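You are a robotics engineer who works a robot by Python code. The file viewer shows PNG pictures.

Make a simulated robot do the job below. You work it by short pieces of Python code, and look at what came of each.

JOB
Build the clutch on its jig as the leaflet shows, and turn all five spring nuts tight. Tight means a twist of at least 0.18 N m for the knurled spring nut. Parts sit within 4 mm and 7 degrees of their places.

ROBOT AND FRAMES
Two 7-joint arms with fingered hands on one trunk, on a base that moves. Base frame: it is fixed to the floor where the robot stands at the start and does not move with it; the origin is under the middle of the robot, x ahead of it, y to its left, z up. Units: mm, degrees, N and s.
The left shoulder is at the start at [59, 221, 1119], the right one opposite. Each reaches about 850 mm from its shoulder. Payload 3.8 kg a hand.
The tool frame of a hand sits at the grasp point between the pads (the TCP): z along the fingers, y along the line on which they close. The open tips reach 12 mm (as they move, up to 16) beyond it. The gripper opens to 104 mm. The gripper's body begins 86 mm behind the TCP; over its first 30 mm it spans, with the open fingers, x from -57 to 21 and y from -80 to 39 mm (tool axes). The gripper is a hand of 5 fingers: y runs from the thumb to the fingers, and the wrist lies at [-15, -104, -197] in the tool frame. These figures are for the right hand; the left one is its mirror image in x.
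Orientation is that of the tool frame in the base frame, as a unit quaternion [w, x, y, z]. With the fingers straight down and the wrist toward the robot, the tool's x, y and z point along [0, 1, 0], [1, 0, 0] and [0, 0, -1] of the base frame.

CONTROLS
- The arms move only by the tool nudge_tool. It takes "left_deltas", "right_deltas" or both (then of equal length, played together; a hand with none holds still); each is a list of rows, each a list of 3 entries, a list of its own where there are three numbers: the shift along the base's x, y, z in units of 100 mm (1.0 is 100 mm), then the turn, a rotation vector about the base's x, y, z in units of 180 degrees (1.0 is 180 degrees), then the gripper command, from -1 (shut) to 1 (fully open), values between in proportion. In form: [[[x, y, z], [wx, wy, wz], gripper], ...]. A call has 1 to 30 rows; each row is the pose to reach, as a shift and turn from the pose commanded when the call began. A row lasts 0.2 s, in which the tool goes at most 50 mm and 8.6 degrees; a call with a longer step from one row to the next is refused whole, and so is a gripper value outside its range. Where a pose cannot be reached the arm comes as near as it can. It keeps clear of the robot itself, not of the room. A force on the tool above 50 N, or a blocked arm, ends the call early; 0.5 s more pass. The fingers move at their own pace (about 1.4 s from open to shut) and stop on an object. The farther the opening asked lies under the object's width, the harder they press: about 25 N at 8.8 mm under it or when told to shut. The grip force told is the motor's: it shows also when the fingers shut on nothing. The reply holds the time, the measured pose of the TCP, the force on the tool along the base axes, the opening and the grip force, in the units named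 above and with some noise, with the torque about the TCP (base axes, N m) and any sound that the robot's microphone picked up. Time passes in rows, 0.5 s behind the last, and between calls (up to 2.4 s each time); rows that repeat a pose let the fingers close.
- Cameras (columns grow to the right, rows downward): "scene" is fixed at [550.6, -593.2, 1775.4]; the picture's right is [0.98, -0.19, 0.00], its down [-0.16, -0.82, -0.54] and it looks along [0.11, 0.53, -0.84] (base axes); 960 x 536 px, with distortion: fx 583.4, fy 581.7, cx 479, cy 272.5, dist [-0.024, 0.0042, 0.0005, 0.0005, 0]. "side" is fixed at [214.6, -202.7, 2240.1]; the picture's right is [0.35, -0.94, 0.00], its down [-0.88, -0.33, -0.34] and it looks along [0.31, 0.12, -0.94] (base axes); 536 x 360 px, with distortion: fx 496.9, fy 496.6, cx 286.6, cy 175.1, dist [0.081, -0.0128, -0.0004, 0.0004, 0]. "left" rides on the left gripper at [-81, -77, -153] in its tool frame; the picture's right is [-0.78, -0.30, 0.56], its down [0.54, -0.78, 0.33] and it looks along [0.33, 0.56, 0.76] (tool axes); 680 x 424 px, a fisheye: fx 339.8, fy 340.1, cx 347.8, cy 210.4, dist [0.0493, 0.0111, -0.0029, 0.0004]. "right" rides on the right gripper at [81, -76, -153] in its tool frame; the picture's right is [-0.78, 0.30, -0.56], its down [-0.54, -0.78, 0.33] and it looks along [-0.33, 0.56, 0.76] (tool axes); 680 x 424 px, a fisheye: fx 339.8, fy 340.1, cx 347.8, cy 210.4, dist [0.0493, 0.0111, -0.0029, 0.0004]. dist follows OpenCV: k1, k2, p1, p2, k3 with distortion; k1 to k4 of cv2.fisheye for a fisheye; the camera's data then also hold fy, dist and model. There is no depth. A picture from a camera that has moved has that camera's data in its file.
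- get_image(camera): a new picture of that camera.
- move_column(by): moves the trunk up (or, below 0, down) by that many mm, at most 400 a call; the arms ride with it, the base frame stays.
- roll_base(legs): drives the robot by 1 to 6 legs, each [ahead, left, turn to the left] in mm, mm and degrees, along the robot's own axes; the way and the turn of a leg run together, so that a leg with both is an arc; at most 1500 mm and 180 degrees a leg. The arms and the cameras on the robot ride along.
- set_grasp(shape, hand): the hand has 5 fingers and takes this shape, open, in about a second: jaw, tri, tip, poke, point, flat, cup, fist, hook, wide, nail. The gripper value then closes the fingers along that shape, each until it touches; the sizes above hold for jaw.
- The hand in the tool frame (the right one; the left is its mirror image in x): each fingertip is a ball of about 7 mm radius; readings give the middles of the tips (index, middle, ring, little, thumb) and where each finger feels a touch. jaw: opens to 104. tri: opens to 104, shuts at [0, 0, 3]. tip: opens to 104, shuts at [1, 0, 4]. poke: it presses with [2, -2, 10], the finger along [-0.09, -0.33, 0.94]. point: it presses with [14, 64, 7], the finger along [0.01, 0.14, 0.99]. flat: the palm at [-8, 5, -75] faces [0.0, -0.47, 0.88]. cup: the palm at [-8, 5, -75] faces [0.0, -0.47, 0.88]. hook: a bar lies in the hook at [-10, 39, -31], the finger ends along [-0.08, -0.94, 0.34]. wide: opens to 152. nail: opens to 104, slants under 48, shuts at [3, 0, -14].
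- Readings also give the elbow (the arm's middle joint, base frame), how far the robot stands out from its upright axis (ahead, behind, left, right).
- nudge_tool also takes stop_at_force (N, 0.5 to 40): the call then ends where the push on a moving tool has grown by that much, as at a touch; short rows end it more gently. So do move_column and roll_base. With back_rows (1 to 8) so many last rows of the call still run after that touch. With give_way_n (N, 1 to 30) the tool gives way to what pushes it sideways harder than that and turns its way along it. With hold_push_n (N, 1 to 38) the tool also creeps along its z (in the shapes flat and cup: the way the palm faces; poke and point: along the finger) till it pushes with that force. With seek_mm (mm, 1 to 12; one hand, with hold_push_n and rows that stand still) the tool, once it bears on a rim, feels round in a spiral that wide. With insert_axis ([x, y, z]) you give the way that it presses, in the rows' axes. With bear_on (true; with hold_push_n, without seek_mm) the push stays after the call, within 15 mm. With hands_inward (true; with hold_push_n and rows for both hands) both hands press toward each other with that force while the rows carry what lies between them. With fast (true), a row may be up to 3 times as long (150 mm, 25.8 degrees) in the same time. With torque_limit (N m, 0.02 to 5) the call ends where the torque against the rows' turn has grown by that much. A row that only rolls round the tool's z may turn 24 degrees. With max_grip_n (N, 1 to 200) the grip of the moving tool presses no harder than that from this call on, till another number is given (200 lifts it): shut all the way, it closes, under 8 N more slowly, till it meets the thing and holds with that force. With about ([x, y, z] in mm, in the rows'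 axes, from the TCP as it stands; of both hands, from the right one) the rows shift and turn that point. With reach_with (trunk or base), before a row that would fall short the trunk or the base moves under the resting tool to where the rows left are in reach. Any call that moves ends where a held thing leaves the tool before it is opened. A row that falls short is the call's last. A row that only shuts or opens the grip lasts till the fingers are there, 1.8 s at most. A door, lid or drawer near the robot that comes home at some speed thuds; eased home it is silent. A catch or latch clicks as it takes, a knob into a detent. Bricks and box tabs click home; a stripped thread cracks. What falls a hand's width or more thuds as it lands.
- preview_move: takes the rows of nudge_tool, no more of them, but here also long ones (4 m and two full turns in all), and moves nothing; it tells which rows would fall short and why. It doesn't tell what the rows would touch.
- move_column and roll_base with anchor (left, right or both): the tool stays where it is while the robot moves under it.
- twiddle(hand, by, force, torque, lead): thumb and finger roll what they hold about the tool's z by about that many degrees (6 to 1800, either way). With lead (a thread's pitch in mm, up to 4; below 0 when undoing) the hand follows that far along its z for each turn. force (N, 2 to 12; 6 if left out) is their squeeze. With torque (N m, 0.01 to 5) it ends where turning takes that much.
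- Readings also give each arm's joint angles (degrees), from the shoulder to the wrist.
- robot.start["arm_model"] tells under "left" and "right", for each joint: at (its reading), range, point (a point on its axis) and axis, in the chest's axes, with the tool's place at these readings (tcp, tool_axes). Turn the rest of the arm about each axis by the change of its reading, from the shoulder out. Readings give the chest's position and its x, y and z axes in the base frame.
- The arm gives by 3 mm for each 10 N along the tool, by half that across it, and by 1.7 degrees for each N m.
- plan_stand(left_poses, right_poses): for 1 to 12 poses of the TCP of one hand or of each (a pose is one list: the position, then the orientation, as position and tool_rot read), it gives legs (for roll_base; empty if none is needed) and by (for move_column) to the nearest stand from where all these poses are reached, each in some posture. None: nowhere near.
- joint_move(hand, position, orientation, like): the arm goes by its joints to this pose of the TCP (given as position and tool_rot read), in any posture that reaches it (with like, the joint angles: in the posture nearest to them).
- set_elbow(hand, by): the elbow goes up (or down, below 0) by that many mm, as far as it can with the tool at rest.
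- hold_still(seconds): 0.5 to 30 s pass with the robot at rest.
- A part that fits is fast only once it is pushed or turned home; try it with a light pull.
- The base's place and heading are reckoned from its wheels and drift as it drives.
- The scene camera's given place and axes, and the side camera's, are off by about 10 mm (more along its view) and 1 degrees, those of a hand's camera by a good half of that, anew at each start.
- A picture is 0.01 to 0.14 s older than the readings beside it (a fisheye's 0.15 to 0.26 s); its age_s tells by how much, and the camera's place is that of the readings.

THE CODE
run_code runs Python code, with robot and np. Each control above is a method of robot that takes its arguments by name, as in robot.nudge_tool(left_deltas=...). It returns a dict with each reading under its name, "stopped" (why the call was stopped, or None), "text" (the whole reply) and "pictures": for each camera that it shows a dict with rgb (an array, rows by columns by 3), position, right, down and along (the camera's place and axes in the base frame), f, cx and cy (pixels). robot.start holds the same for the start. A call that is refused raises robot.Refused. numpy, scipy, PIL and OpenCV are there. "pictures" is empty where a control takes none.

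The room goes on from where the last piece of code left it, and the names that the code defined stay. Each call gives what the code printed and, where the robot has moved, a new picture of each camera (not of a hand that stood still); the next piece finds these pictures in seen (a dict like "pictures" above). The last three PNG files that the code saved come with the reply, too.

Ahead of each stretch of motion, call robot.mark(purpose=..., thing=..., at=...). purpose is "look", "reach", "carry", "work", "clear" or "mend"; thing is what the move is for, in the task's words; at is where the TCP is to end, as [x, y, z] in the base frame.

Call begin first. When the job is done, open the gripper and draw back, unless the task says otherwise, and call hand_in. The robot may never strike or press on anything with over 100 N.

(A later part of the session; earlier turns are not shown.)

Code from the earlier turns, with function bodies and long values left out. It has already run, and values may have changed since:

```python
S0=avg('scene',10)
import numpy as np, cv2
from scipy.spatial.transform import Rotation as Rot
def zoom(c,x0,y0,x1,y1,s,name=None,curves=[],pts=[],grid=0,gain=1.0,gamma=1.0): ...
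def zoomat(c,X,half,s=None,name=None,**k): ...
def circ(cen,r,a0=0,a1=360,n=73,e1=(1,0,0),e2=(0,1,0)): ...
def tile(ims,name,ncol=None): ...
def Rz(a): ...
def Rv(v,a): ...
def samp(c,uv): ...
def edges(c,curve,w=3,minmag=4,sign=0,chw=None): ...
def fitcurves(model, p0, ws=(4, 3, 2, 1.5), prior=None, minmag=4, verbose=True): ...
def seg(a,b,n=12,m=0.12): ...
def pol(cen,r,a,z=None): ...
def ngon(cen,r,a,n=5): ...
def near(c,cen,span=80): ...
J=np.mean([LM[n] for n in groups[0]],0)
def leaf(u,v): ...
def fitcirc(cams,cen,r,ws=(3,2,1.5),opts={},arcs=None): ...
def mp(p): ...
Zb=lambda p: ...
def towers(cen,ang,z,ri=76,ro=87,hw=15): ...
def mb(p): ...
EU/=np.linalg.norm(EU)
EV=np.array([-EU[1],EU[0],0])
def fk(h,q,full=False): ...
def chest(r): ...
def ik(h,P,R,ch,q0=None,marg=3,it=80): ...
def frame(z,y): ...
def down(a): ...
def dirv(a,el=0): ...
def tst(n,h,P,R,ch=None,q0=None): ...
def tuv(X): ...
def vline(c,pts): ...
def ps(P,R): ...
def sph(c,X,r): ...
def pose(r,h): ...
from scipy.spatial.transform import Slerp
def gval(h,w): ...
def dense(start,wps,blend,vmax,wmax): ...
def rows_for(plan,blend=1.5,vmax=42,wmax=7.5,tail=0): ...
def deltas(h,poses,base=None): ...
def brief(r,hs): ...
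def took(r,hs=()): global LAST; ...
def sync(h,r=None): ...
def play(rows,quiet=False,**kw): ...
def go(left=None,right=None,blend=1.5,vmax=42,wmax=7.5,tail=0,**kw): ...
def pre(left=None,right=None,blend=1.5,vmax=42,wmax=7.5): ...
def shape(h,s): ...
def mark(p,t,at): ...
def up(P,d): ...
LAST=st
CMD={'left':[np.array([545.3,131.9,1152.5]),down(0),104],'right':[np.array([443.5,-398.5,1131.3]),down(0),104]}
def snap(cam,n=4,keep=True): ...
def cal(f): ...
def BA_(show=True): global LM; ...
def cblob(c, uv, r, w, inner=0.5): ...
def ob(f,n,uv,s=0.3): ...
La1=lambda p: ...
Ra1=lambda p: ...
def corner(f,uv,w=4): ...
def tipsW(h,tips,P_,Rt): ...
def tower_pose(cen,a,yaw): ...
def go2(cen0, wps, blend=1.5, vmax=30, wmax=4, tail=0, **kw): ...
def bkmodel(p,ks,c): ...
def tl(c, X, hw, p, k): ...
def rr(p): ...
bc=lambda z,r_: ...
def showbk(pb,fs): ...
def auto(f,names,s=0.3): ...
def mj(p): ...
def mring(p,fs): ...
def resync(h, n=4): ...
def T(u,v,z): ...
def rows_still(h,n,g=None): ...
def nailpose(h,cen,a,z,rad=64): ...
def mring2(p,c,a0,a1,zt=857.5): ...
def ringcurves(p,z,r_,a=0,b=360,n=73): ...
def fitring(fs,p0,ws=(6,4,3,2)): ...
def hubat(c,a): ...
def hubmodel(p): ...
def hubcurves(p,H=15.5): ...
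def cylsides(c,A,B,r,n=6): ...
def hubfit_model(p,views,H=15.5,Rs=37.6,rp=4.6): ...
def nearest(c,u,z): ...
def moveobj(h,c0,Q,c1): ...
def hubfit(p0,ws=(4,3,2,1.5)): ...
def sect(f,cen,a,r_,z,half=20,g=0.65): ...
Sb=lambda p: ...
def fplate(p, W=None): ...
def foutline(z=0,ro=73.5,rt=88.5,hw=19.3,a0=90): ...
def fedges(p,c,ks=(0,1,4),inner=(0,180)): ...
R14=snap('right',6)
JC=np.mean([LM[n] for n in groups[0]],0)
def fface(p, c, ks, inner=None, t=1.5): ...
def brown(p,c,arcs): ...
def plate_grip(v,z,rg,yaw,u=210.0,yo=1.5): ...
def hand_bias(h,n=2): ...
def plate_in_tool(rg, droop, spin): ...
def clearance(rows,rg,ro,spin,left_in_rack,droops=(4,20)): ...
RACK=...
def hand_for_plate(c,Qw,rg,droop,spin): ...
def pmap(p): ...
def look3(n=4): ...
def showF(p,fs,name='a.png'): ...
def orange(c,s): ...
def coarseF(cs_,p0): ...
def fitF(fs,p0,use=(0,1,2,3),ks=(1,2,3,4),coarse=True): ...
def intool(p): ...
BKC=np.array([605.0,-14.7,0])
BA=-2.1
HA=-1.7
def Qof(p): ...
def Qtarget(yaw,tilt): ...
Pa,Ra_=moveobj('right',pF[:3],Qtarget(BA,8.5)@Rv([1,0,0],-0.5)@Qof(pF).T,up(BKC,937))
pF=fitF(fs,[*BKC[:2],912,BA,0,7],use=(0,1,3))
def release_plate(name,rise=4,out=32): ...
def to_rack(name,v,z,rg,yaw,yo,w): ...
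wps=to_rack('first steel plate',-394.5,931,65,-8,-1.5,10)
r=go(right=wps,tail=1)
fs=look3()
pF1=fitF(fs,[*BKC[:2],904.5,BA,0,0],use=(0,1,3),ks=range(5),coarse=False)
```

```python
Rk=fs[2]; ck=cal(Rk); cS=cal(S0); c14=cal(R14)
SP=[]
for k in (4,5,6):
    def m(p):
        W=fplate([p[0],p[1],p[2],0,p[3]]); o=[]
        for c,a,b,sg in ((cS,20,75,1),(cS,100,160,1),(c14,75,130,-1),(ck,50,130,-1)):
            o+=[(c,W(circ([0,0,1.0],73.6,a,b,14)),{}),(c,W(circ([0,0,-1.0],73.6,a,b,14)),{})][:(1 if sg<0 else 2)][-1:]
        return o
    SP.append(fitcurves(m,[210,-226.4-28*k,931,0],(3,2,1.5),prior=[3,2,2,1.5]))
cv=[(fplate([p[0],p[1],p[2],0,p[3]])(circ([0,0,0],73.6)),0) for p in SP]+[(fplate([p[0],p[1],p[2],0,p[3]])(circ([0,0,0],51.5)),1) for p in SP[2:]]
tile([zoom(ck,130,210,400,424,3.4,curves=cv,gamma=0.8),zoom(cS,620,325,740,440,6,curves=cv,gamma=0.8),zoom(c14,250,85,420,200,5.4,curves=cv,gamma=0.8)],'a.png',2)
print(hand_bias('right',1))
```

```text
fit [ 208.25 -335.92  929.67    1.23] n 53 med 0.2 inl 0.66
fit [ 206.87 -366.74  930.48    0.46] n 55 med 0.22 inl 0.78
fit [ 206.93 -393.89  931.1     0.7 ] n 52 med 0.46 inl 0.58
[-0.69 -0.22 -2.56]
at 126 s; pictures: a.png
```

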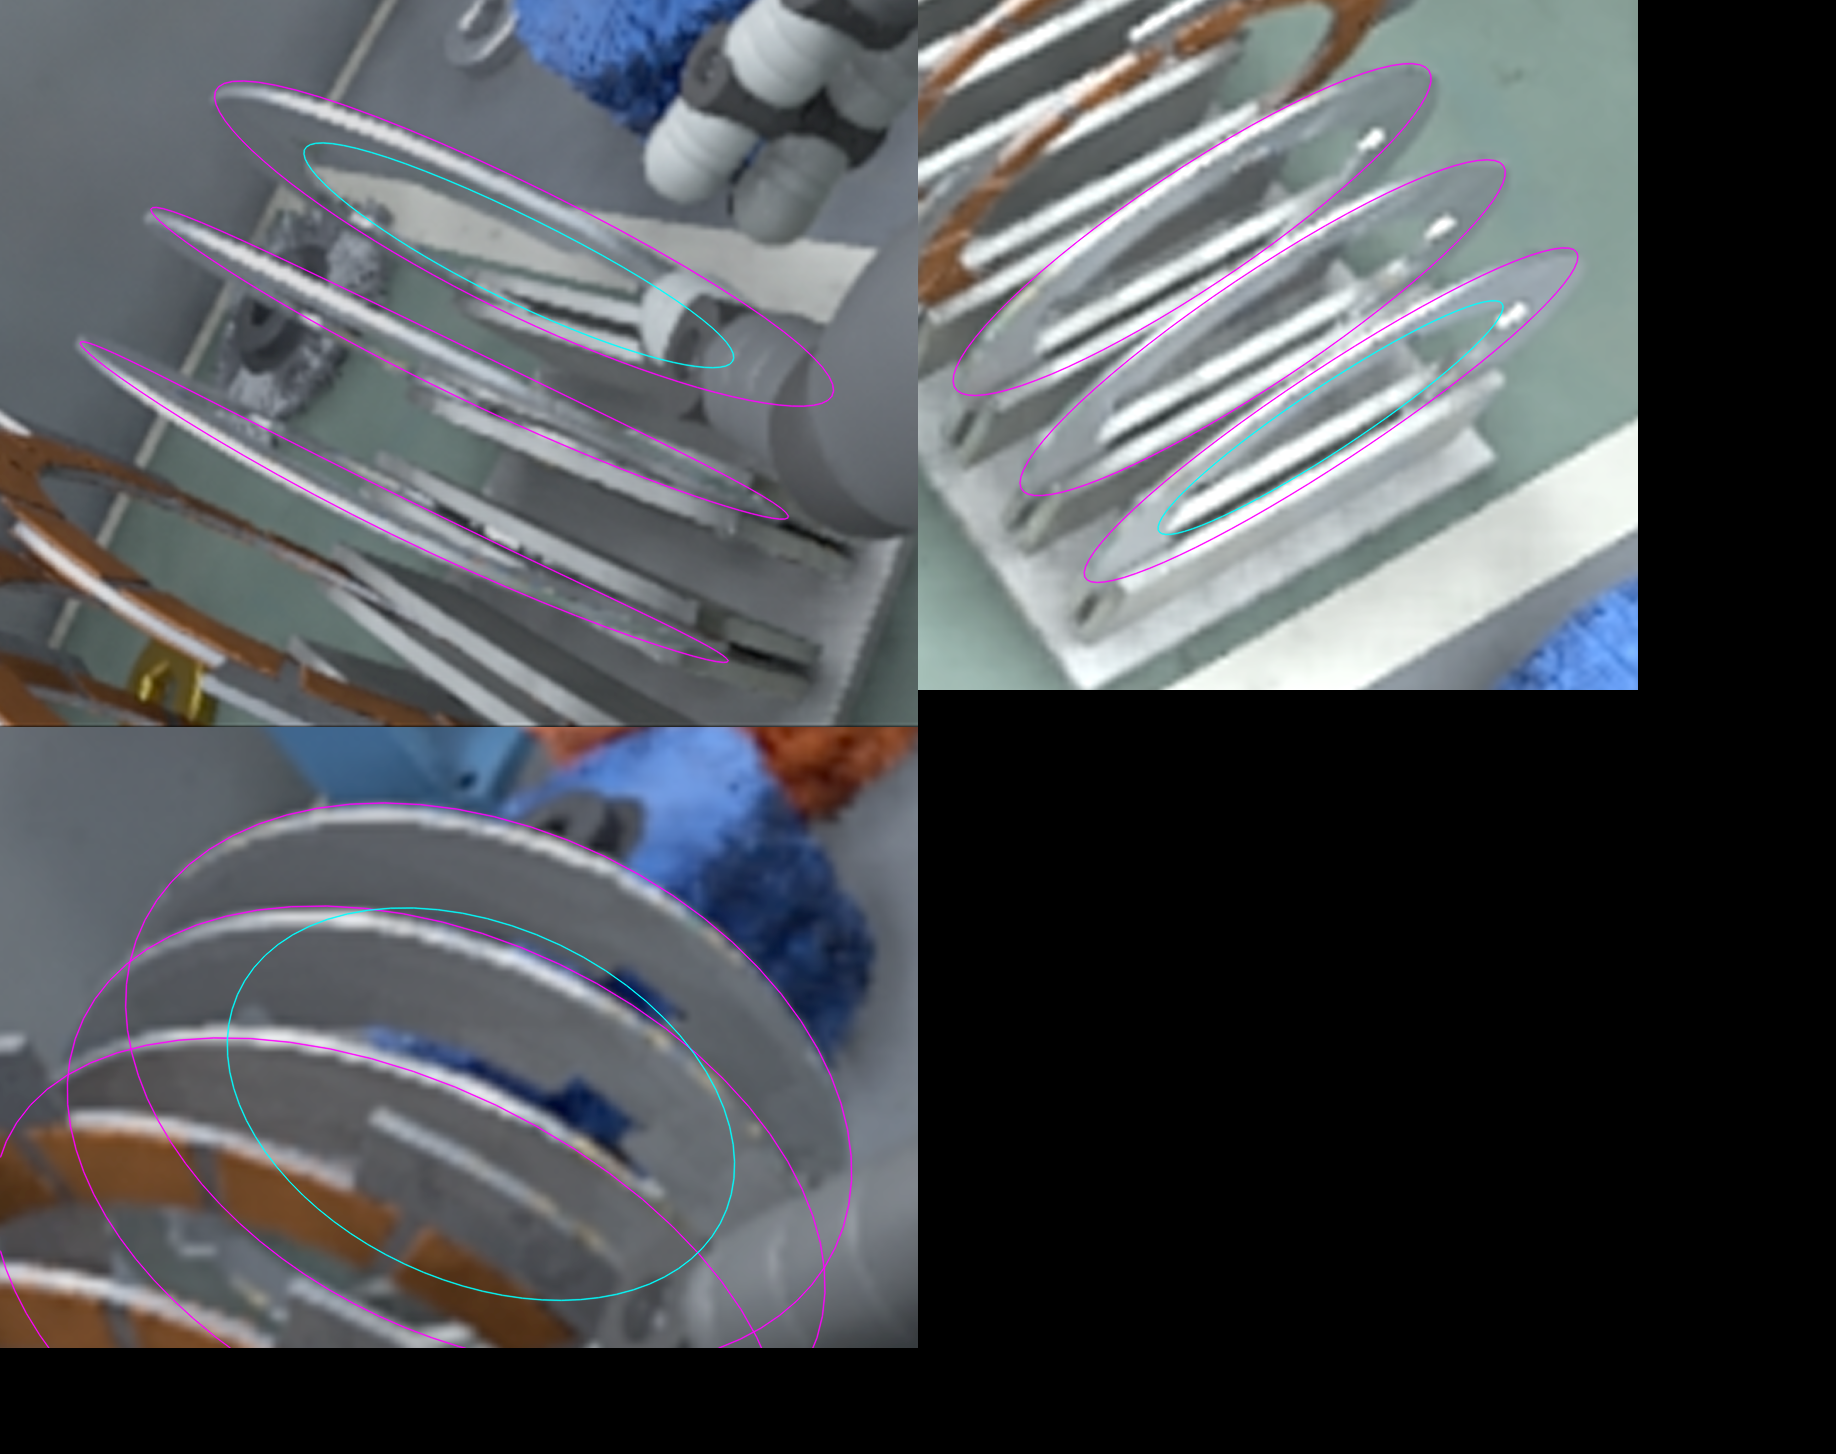

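```python
import inspect
fr=snap('right',4,False); fsn=snap('scene',4,False)
from PIL import Image
Image.fromarray(np.clip(fr['rgb'],0,255).astype(np.uint8)).resize((1360,848),Image.BICUBIC).save('a.png')
Image.fromarray(np.clip(fsn['rgb'],0,255).astype(np.uint8)).resize((1440,804),Image.BICUBIC).save('b.png')
```

```text
at 126 s; pictures: a.png, b.png
```

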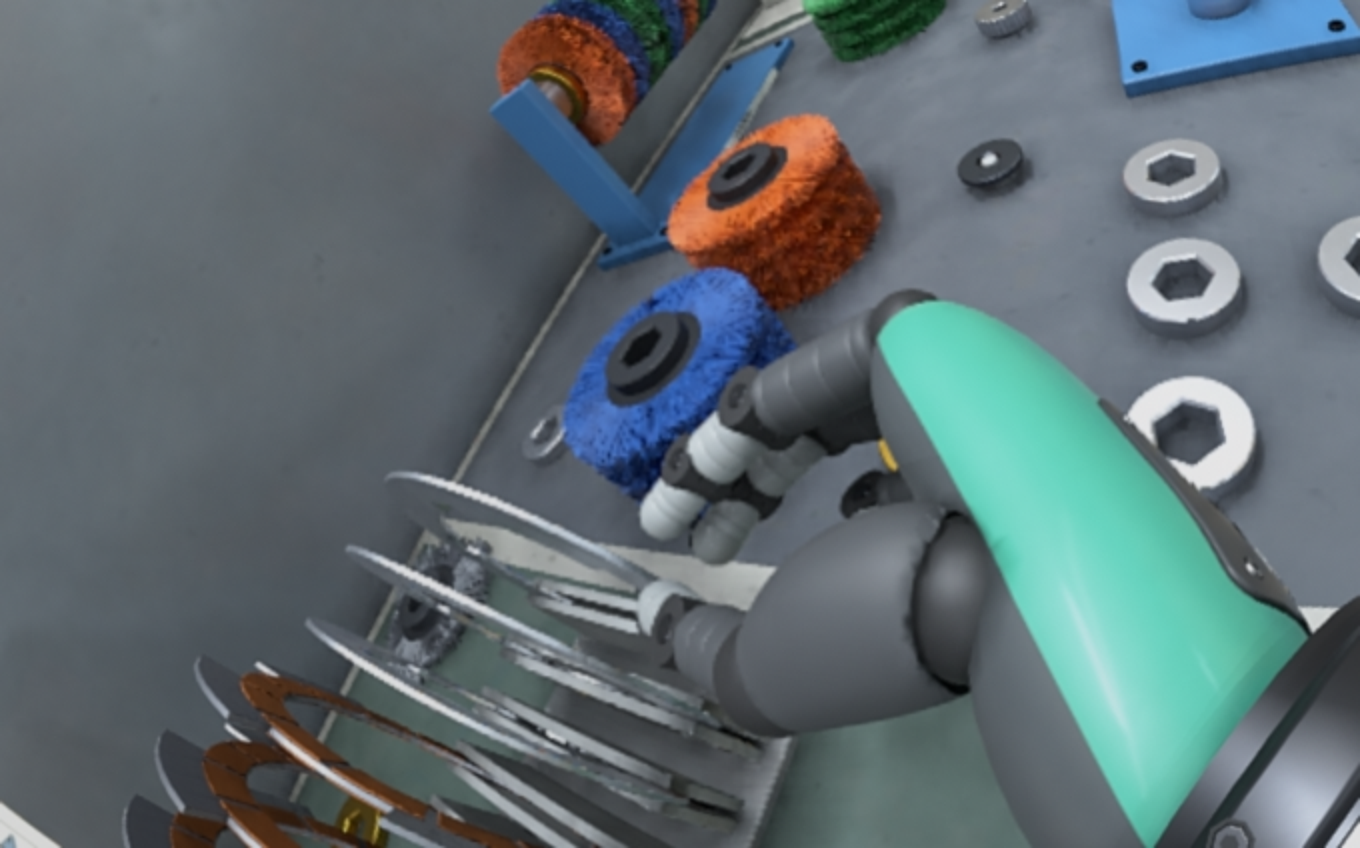

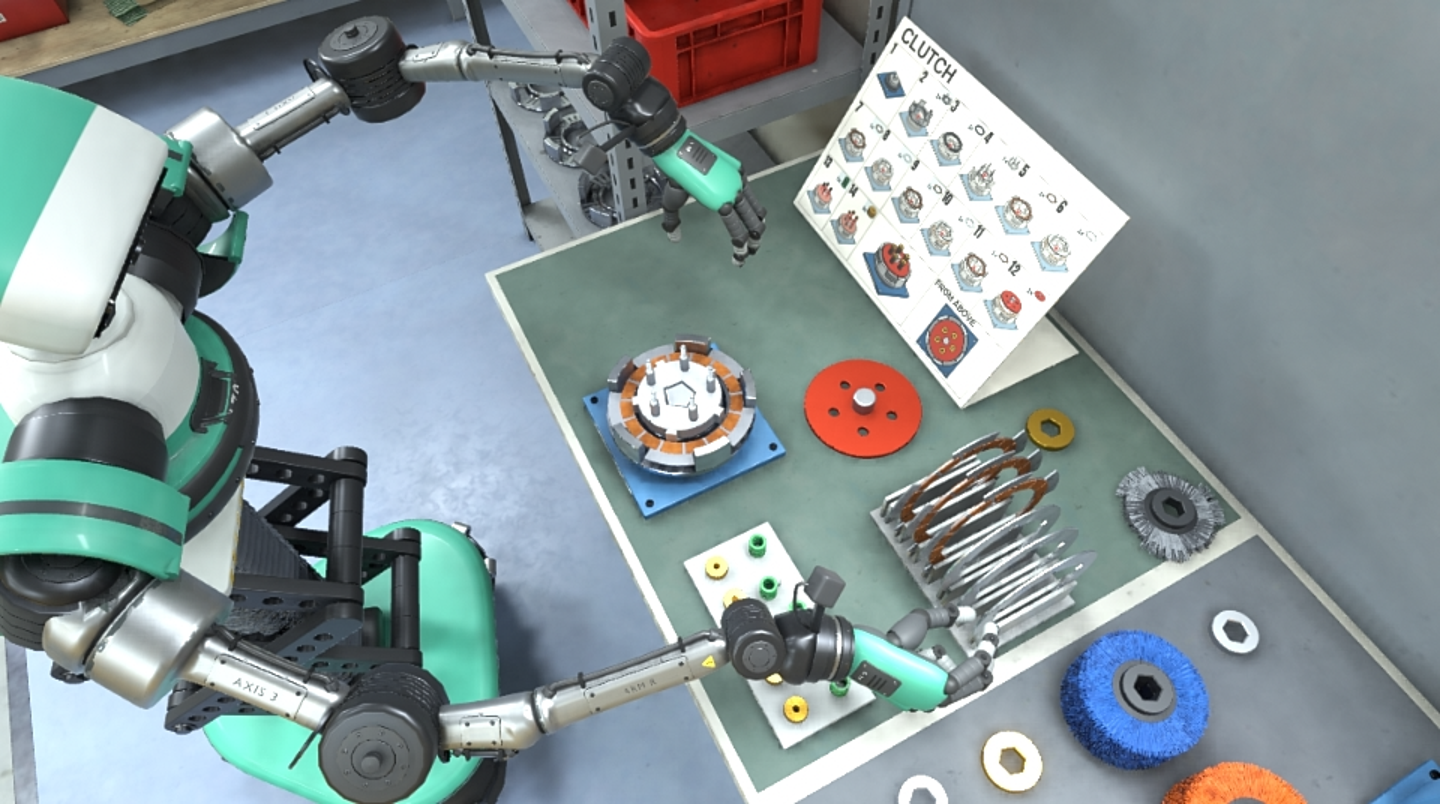

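```python
Pg,Rg,dg=plate_grip(-394.5,931,65,-8,yo=-1.5)
print(Pg,CMD['right'][0],Pg-CMD['right'][0], tuv(Pg))
def sring(p,z=0):
    W=fplate([p[0],p[1],p[2],0,p[3]]); return [(W(circ([0,0,z],73.6)),0),(W(circ([0,0,z],51.5)),1)]
cv=sum([sring(p) for p in SP],[])
tips=np.array(LAST['right_fingertips'])
Pm,Rm_=pose(LAST,'right')
tw=tipsW('right',tips[[0,1,4]],Pm,Rm_); tg=tipsW('right',tips[[0,1,4]],Pg,Rg)
print(tuv(tw),tuv(tg))
ims=[]
for f,hw in ((fr,130),(fsn,80)):
    c=cal(f); ims.append(zoomat(c,T(160,-380,950),hw,400/hw,curves=cv+[(sph(c,x,7),2) for x in tw]+[(sph(c,x,7),3) for x in tg],gamma=0.8))
tile(ims,'a.png',2)
```

```text
[ 856.68 -352.91  951.94] [ 834.79 -359.38  959.36] [21.89  6.47 -7.42] [[ 149.04 -398.42  951.94]]
[[ 132.62 -409.52  964.05]
 [ 127.48 -409.4   947.85]
 [ 126.04 -386.05  956.84]] [[ 156.22 -409.49  959.18]
 [ 151.04 -409.38  942.98]
 [ 149.56 -386.04  951.98]]
at 126 s; pictures: a.png
```

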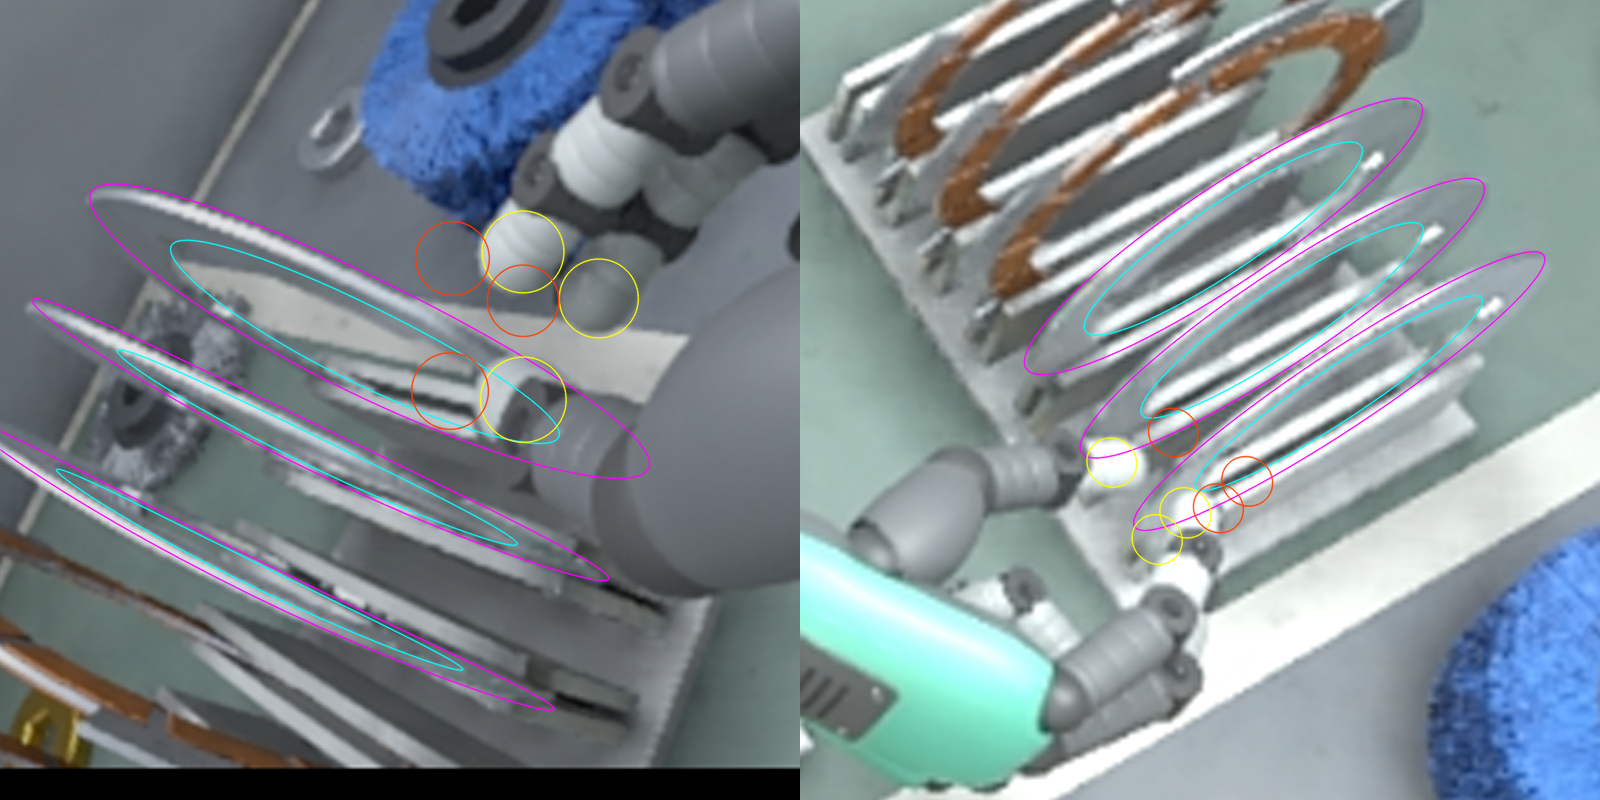

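```python
print(J,JC)
def tuv(X):
    X=np.atleast_2d(X); O=np.array([JC[0],JC[1],0]); return np.stack([(X-O)@EU,(X-O)@EV,X[:,2]],1)
CMD['right'][0]=CMD['right'][0]+np.array([-0.7,-0.2,-2.6])
Pg,Rg,dg=plate_grip(-393.5,931,65,-8,yo=-1.5)
mark('reach','first steel plate',Pg)
r=go(right=[(Pg,Rg,10,5)],blend=0.5,stop_at_force=4)
print(r['text'].split('right_position')[1][:600])
```

```text
[600.82 -13.08 864.76] [604.74 -14.02 860.07]
t=127.6 stop=None
 right: P=[ 856.9 -353.4  953.3] dP=[ 0.5  -1.45  1.36] dR=[ 0.03 -0.12 -0.15] F=[-0.2, 0.2, -0.4] M=[0.04, -0.01, -0.01] w=11.3 gf=0.0 q=[72, 26, -39, 41, 4, -24, 124] el=[312, -331, 1007]
  right joints allow a turn about the tool's z of: [40.0, -20.0]
: [856.9, -353.4, 953.3]
right_tool_rot: [-0.139, 0.792, 0.155, 0.573]
right_force: [-0.2, 0.2, -0.4]
right_moment: [0.04, -0.01, -0.01]
right_width: 11.3
right_grasp_force: 0.0
right_shape: tri
right_fingertips: [[9.1, 11.6, 3.0], [-7.9, 11.5, 3.1], [-25.5, -7.6, -54.7], [-35.8, -8.2, -61.9], [0.2, -12.2, 2.2]]
right_joint angles: [72.0, 25.9, -38.9, 41.4, 4.3, -24.4, 124.3]
right_elbow: [311.5, -330.8, 1006.9]
right joints allow a turn about the tool's z of: [40.0, -20.0]
trunk travel left (down, up): [-196.0, 260.0]
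robot x, y, heading: [0.7, -0.2, -0.2]
stands out: [879.0, 316.0, 439.0, 42
at 128 s; pictures: scene, right, side
```

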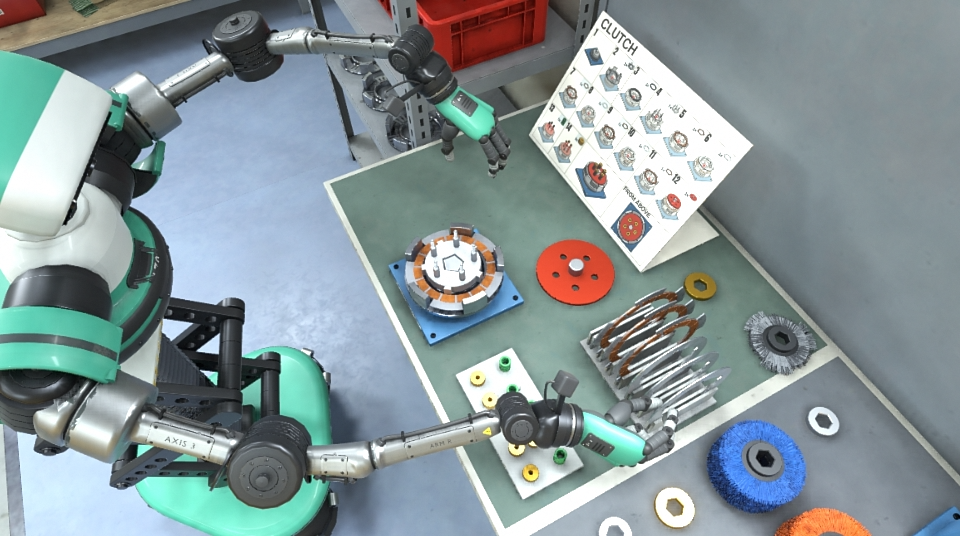

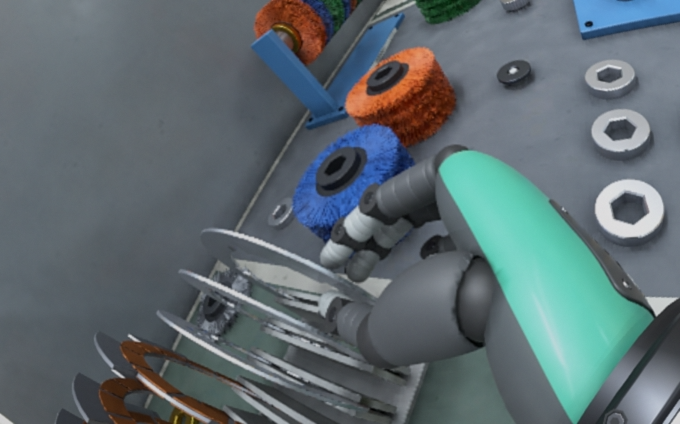

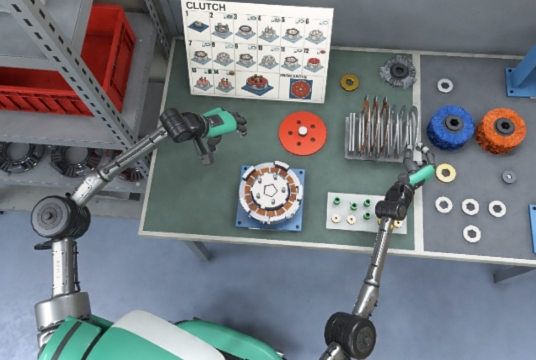

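```python
r=play(rows_still('right',2,0))
print(r['right_fingertips'])
fr=snap('right',4,False); fsn=snap('scene',4,False)
ims=[]
for f,hw in ((fr,130),(fsn,80)):
    c=cal(f); ims.append(zoomat(c,T(160,-380,950),hw,400/hw,curves=cv[4:],gamma=0.8))
tile(ims,'a.png',2)
```

```text
t=129.0 stop=None
 right: P=[ 856.9 -353.2  953.5] dP=[ 0.5  -1.25  1.56] dR=[ 0.08 -0.04 -0.26] F=[1.0, -0.1, 0.8] M=[-0.03, 0.02, -0.08] w=0.1 gf=25.0 q=[72, 26, -39, 42, 4, -25, 124] el=[312, -331, 1007]
  left_mean force: [0.21, 0.0, -0.02]
  right_mean force: [-0.01, 0.17, 0.04]
  right_touch: [[7.1, 0.1, 4.1], [-7.5, -0.4, 3.2], None, None, [-0.4, -2.8, 1.1]]
  right joints allow a turn about the tool's z of: [40.0, -20.0]
[[6.7, 3.9, 4.2], [-8.5, 4.2, 2.9], [-25.5, -6.9, -60.3], [-36.2, -6.9, -65.9], [0.1, -7.0, 2.3]]
at 129 s; pictures: scene, right, side, a.png
```

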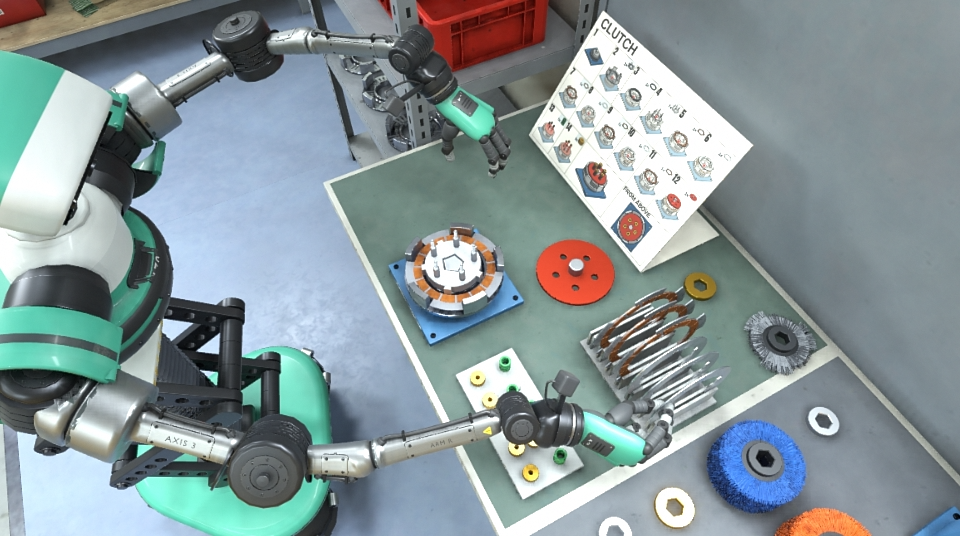

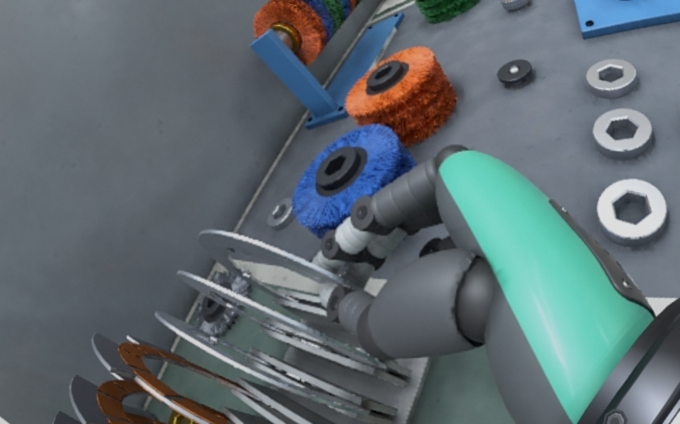

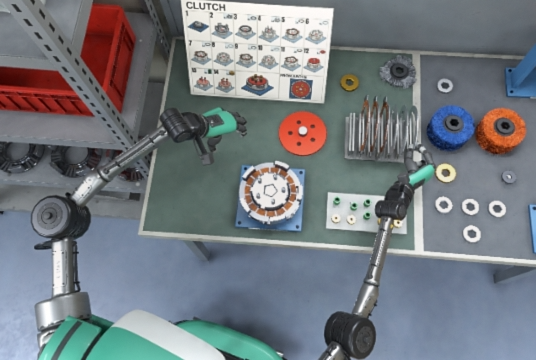

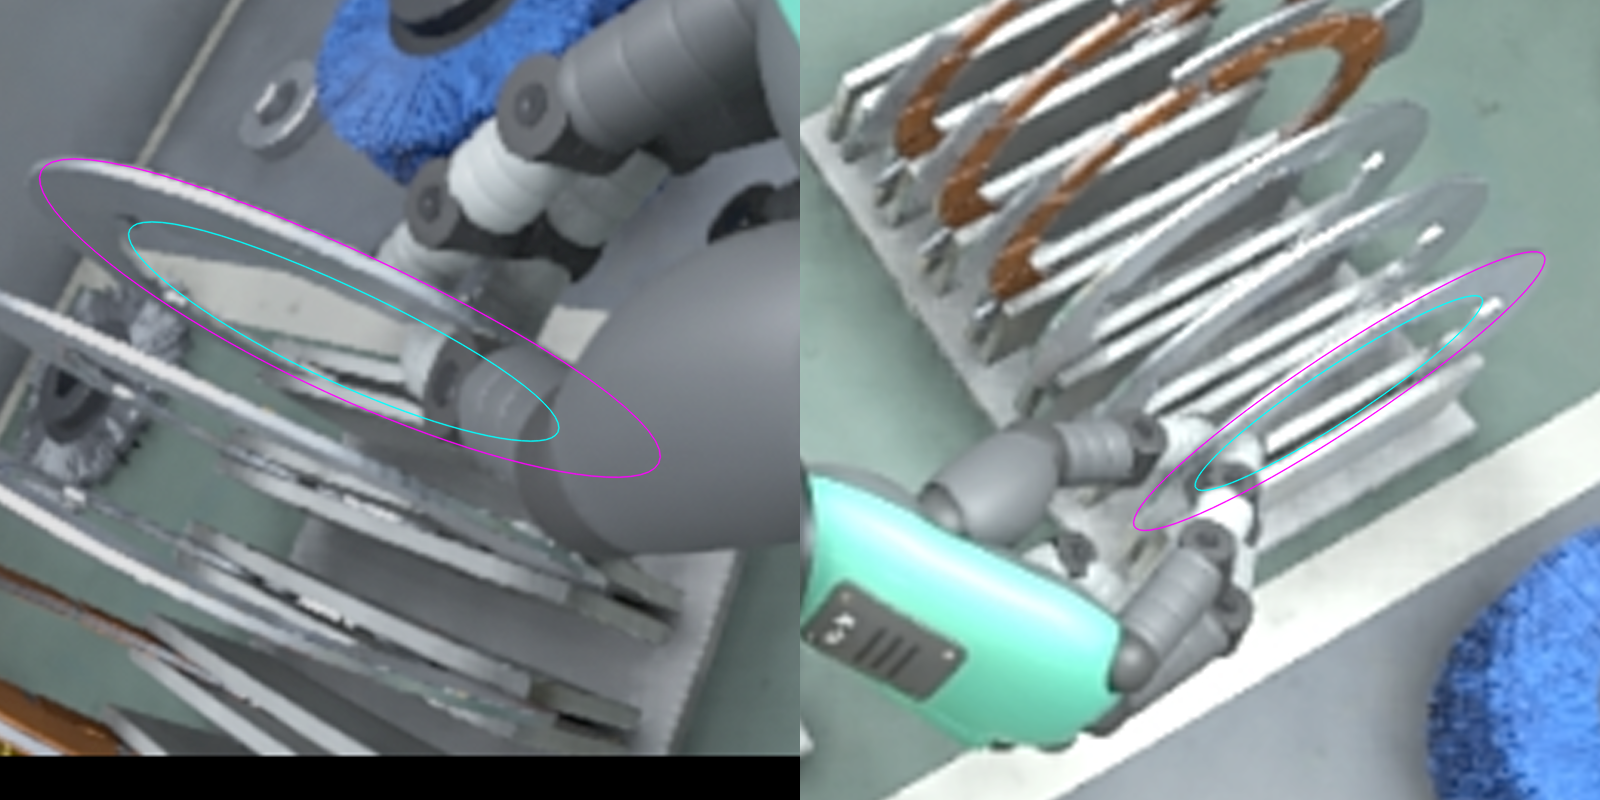

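```python
del RACK['S3']
def carry_plan(rg,ro,droop,spin,yaw,v,back=175):
    a=CMD['right'][0].copy(); R0_=CMD['right'][1]
    Pp,Rp=hand_for_plate(up(BKC,992),Rz(yaw),rg,droop,spin)
    S_=Slerp([0,1],Rot.from_matrix([R0_,Rp]))
    w1=[(up(a,12),None,0,8),(up(a,58),None,0,18),(up(a,64)-EU*60,None,0,28)]
    w2=[(up(a,70)-EU*back+EV*3,S_(0.06).as_matrix(),0,32),(up(a,75)-EU*(back+15)+EV*70,S_(0.3).as_matrix(),0,32),(up(Pp,10),Rp,0,30),(Pp,None,0,10)]
    return w1,w2,Pp,Rp
w1,w2,Pp,Rp=carry_plan(65,74,16,-4,HA,-393.5,160)
rows=rows_for({'right':w1+w2},wmax=6)['right']
print(len(rows),Pp,tuv(Pp))
for i in range(0,len(rows),3):
    print(i,tuv(rows[i][0]).round(),clearance([rows[i]],65,74,-2,list(RACK.values()),(-8,18) if i>10 else (-8,)))
pre(right=w1+w2,wmax=6);
```

```text
28 [537.48 -12.87 990.02] [[-64.18  20.17 990.02]]
0 [[ 146. -395.  955.]] {'studs': 374.7, 'towers': 328.8, 'low': 857.3, 'rack': 29.7, 'cam': 230.6, 'wrist': 154.0, 'flange': 155.2, 'thumb': 124.0, 'hand': 86.2}
3 [[ 146. -395.  994.]] {'studs': 374.8, 'towers': 330.6, 'low': 896.8, 'rack': 29.7, 'cam': 270.1, 'wrist': 193.4, 'flange': 194.7, 'thumb': 163.5, 'hand': 125.6}
6 [[  88. -395. 1016.]] {'studs': 360.3, 'towers': 317.3, 'low': 918.4, 'rack': 29.7, 'cam': 291.3, 'wrist': 214.5, 'flange': 215.9, 'thumb': 184.8, 'hand': 147.2}
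9 [[  -3. -392. 1021.]] {'studs': 352.0, 'towers': 310.1, 'low': 926.1, 'rack': 36.3, 'cam': 288.9, 'wrist': 222.2, 'flange': 216.7, 'thumb': 185.4, 'hand': 154.0}
12 [[ -24. -348. 1025.]] {'studs': 279.0, 'towers': 243.5, 'low': 929.0, 'rack': 23.9, 'cam': 263.0, 'wrist': 199.6, 'flange': 200.3, 'thumb': 173.0, 'hand': 161.0}
15 [[ -34. -277. 1023.]] {'studs': 209.4, 'towers': 188.3, 'low': 936.3, 'rack': 29.7, 'cam': 194.8, 'wrist': 163.7, 'flange': 171.0, 'thumb': 152.5, 'hand': 162.0}
18 [[ -43. -190. 1016.]] {'studs': 122.5, 'towers': 121.1, 'low': 947.2, 'rack': 55.7, 'cam': 123.0, 'wrist': 128.5, 'flange': 137.2, 'thumb': 101.6, 'hand': 158.0}
21 [[ -52. -102. 1010.]] {'studs': 57.7, 'towers': 78.0, 'low': 965.4, 'rack': 110.7, 'cam': 89.4, 'wrist': 104.4, 'flange': 107.2, 'thumb': 46.3, 'hand': 131.2}
24 [[ -61.  -15. 1003.]] {'studs': 38.2, 'towers': 63.8, 'low': 988.3, 'rack': 181.0, 'cam': 62.0, 'wrist': 93.9, 'flange': 84.7, 'thumb': 21.3, 'hand': 101.5}
27 [[-64.  20. 990.]] {'studs': 35.8, 'towers': 61.2, 'low': 987.2, 'rack': 211.6, 'cam': 42.9, 'wrist': 92.7, 'flange': 73.3, 'thumb': 21.1, 'hand': 92.4}
28 rows: every row is in reach
right fingertips at the last pose, as now bent (base frame): [[541.0, -7.0, 996.0], [541.0, -22.0, 996.0], [484.0, -41.0, 967.0], [479.0, -52.0, 966.0], [543.0, -14.0, 985.0]]
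at 129 s; pictures: scene, side
```

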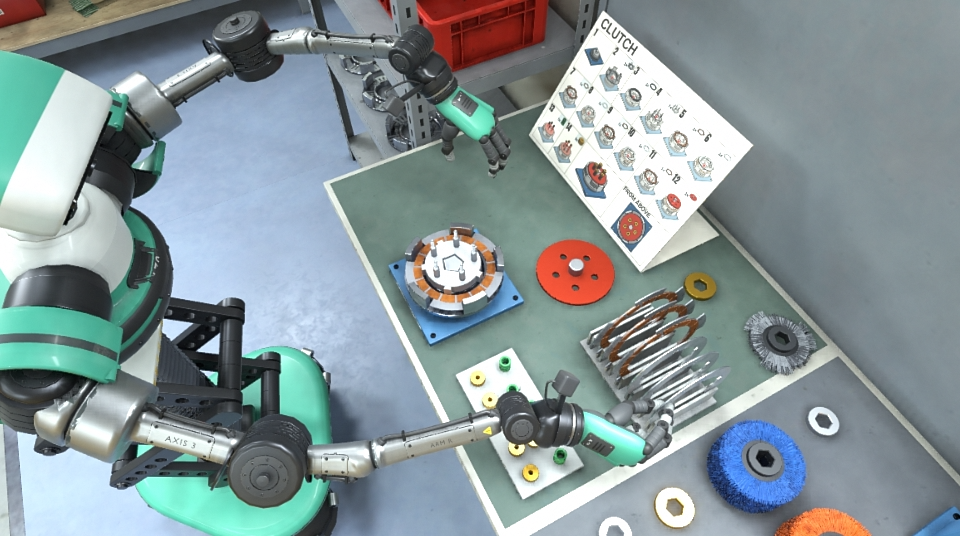

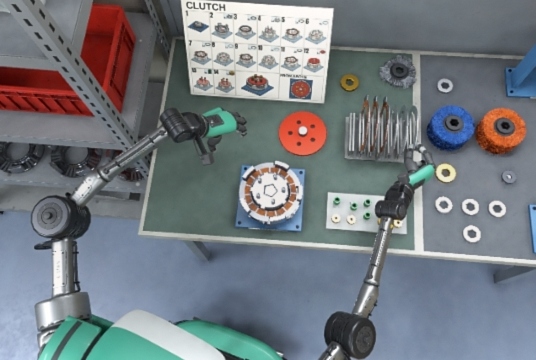

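```python
def carry_plan(rg,ro,droop,spin,yaw,v,back=160,yaw_top=6,side=-3):
    a=CMD['right'][0].copy(); R0_=plate_grip(0,0,0,yaw_top)[1]
    Pp,Rp=hand_for_plate(up(BKC,992),Rz(yaw),rg,droop,spin)
    S_=Slerp([0,1],Rot.from_matrix([R0_,Rp]))
    w1=[(up(a,12),None,0,8),(up(a,58),R0_,0,14),(up(a,64)-EU*60+EV*side,None,0,28)]
    w2=[(up(a,70)-EU*back+EV*side,S_(0.06).as_matrix(),0,32),(up(a,75)-EU*(back+15)+EV*70,S_(0.3).as_matrix(),0,32),(up(Pp,10),Rp,0,30),(Pp,None,0,10)]
    return w1,w2,Pp,Rp
w1,w2,Pp,Rp=carry_plan(65,74,16,-4,HA,-393.5,165)
rows=rows_for({'right':w1+w2},wmax=6)['right']
print(len(rows),clearance(rows[:8],65,74,-2,list(RACK.values()),(6,)),clearance(rows[8:],65,74,-2,list(RACK.values()),(2,12)))
mark('carry','first steel plate',hand_for_plate(up(BKC,921),Qtarget(HA,9),65,16,-4)[0])
r=go(right=w1+w2,wmax=6,tail=1)
print(r['right_fingertips'])
```

```text
29 {'studs': 363.0, 'towers': 320.0, 'low': 858.1, 'rack': 0.1, 'cam': 230.6, 'wrist': 153.9, 'flange': 155.2, 'thumb': 124.0, 'hand': 86.1} {'studs': 37.2, 'towers': 63.8, 'low': 920.9, 'rack': 20.2, 'cam': 42.9, 'wrist': 91.9, 'flange': 73.3, 'thumb': 20.5, 'hand': 92.4}
t=135.2 stop=None
 right: P=[538.5 -13.  991.6] dP=[ 1.02 -0.13  1.58] dR=[-0.09 -0.1   0.  ] F=[-0.8, -0.6, -1.1] M=[0.06, 0.12, 0.0] w=0.1 gf=25.1 q=[46, 26, -75, 95, -106, -80, 115] el=[229, -324, 896]
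  right_touch: [[10.3, 4.8, 1.3], [-9.3, -0.4, 1.1], None, None, [0.5, -1.8, 2.9]]
  right joints allow a turn about the tool's z of: [90.0, -270.0]
[[9.4, 5.1, 4.0], [-9.6, 3.4, 2.3], [-24.9, -4.7, -64.7], [-36.8, -6.0, -69.9], [2.6, -6.9, 2.0]]
at 135 s; pictures: scene, right, side
```

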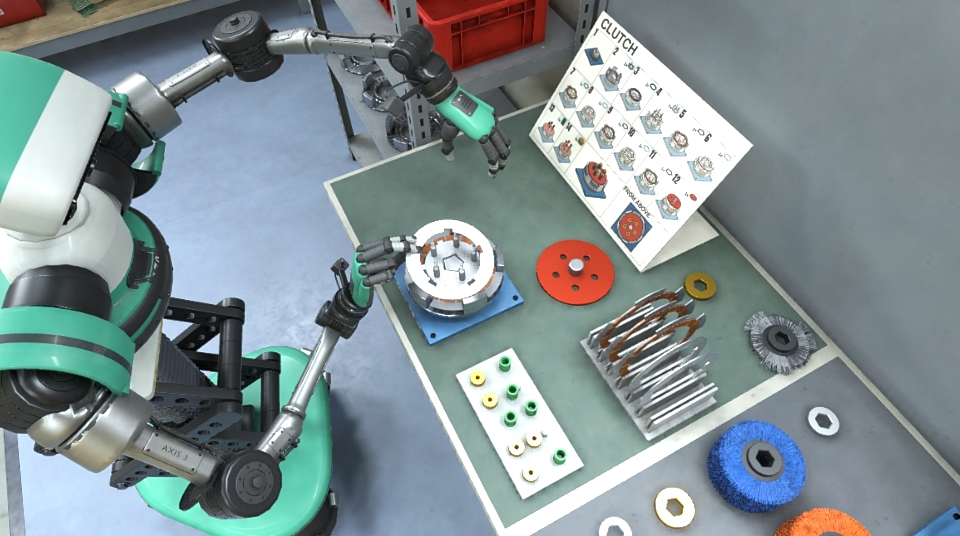

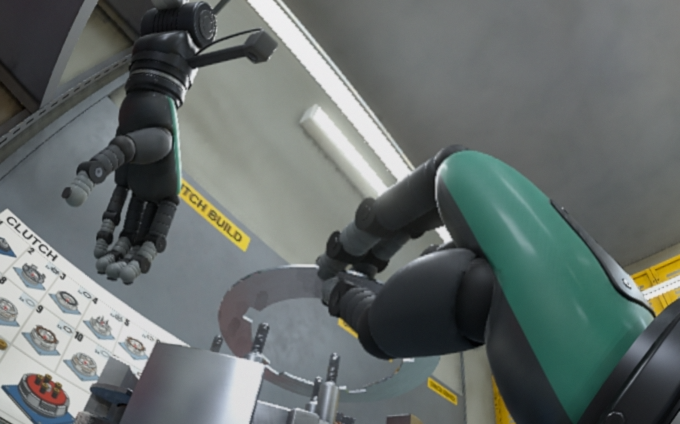

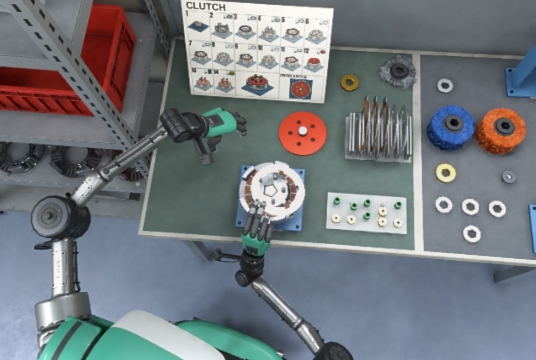

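```python
fs=look3()
ct,Qt=plate_in_tool(65,16,-4); P_,Rt=CMD['right'][:2]
c0=P_+Rt@ct
p0=np.r_[c0,HA,0,0]
def soutline(z=0,ro=73.6,ri=51.5,rn=56.8,hw=7.0):
    o=[]
    for k in range(5):
        a=36+72*k; e=dirv(a); t=dirv(a+90); x0=np.sqrt(ri**2-hw**2); da=np.degrees(np.arcsin(hw/ri))
        o+=[np.array([e*x0-t*hw,e*rn-t*hw,e*rn+t*hw,e*x0+t*hw])+[0,0,z],circ([0,0,z],ri,a+da,a+72-da,12)]
    o=np.concatenate(o); return np.r_[o,o[:1]]
def showS(p,fs,name='a.png',draw=True,**k):
    W=pmap(p); cv=[(W(soutline(**k)),0),(W(circ([0,0,0],73.6)),0)] if draw else []
    tile([zoomat(cal(f),p[:3],hw,400/hw,curves=cv,gamma=g) for f,hw,g in zip(fs,(150,62,150,42),(1.0,1.3,0.8,1.3))],name,2)
showS(p0,fs); showS(p0,fs,'b.png',False)
```

```text
at 135 s; pictures: a.png, b.png
```

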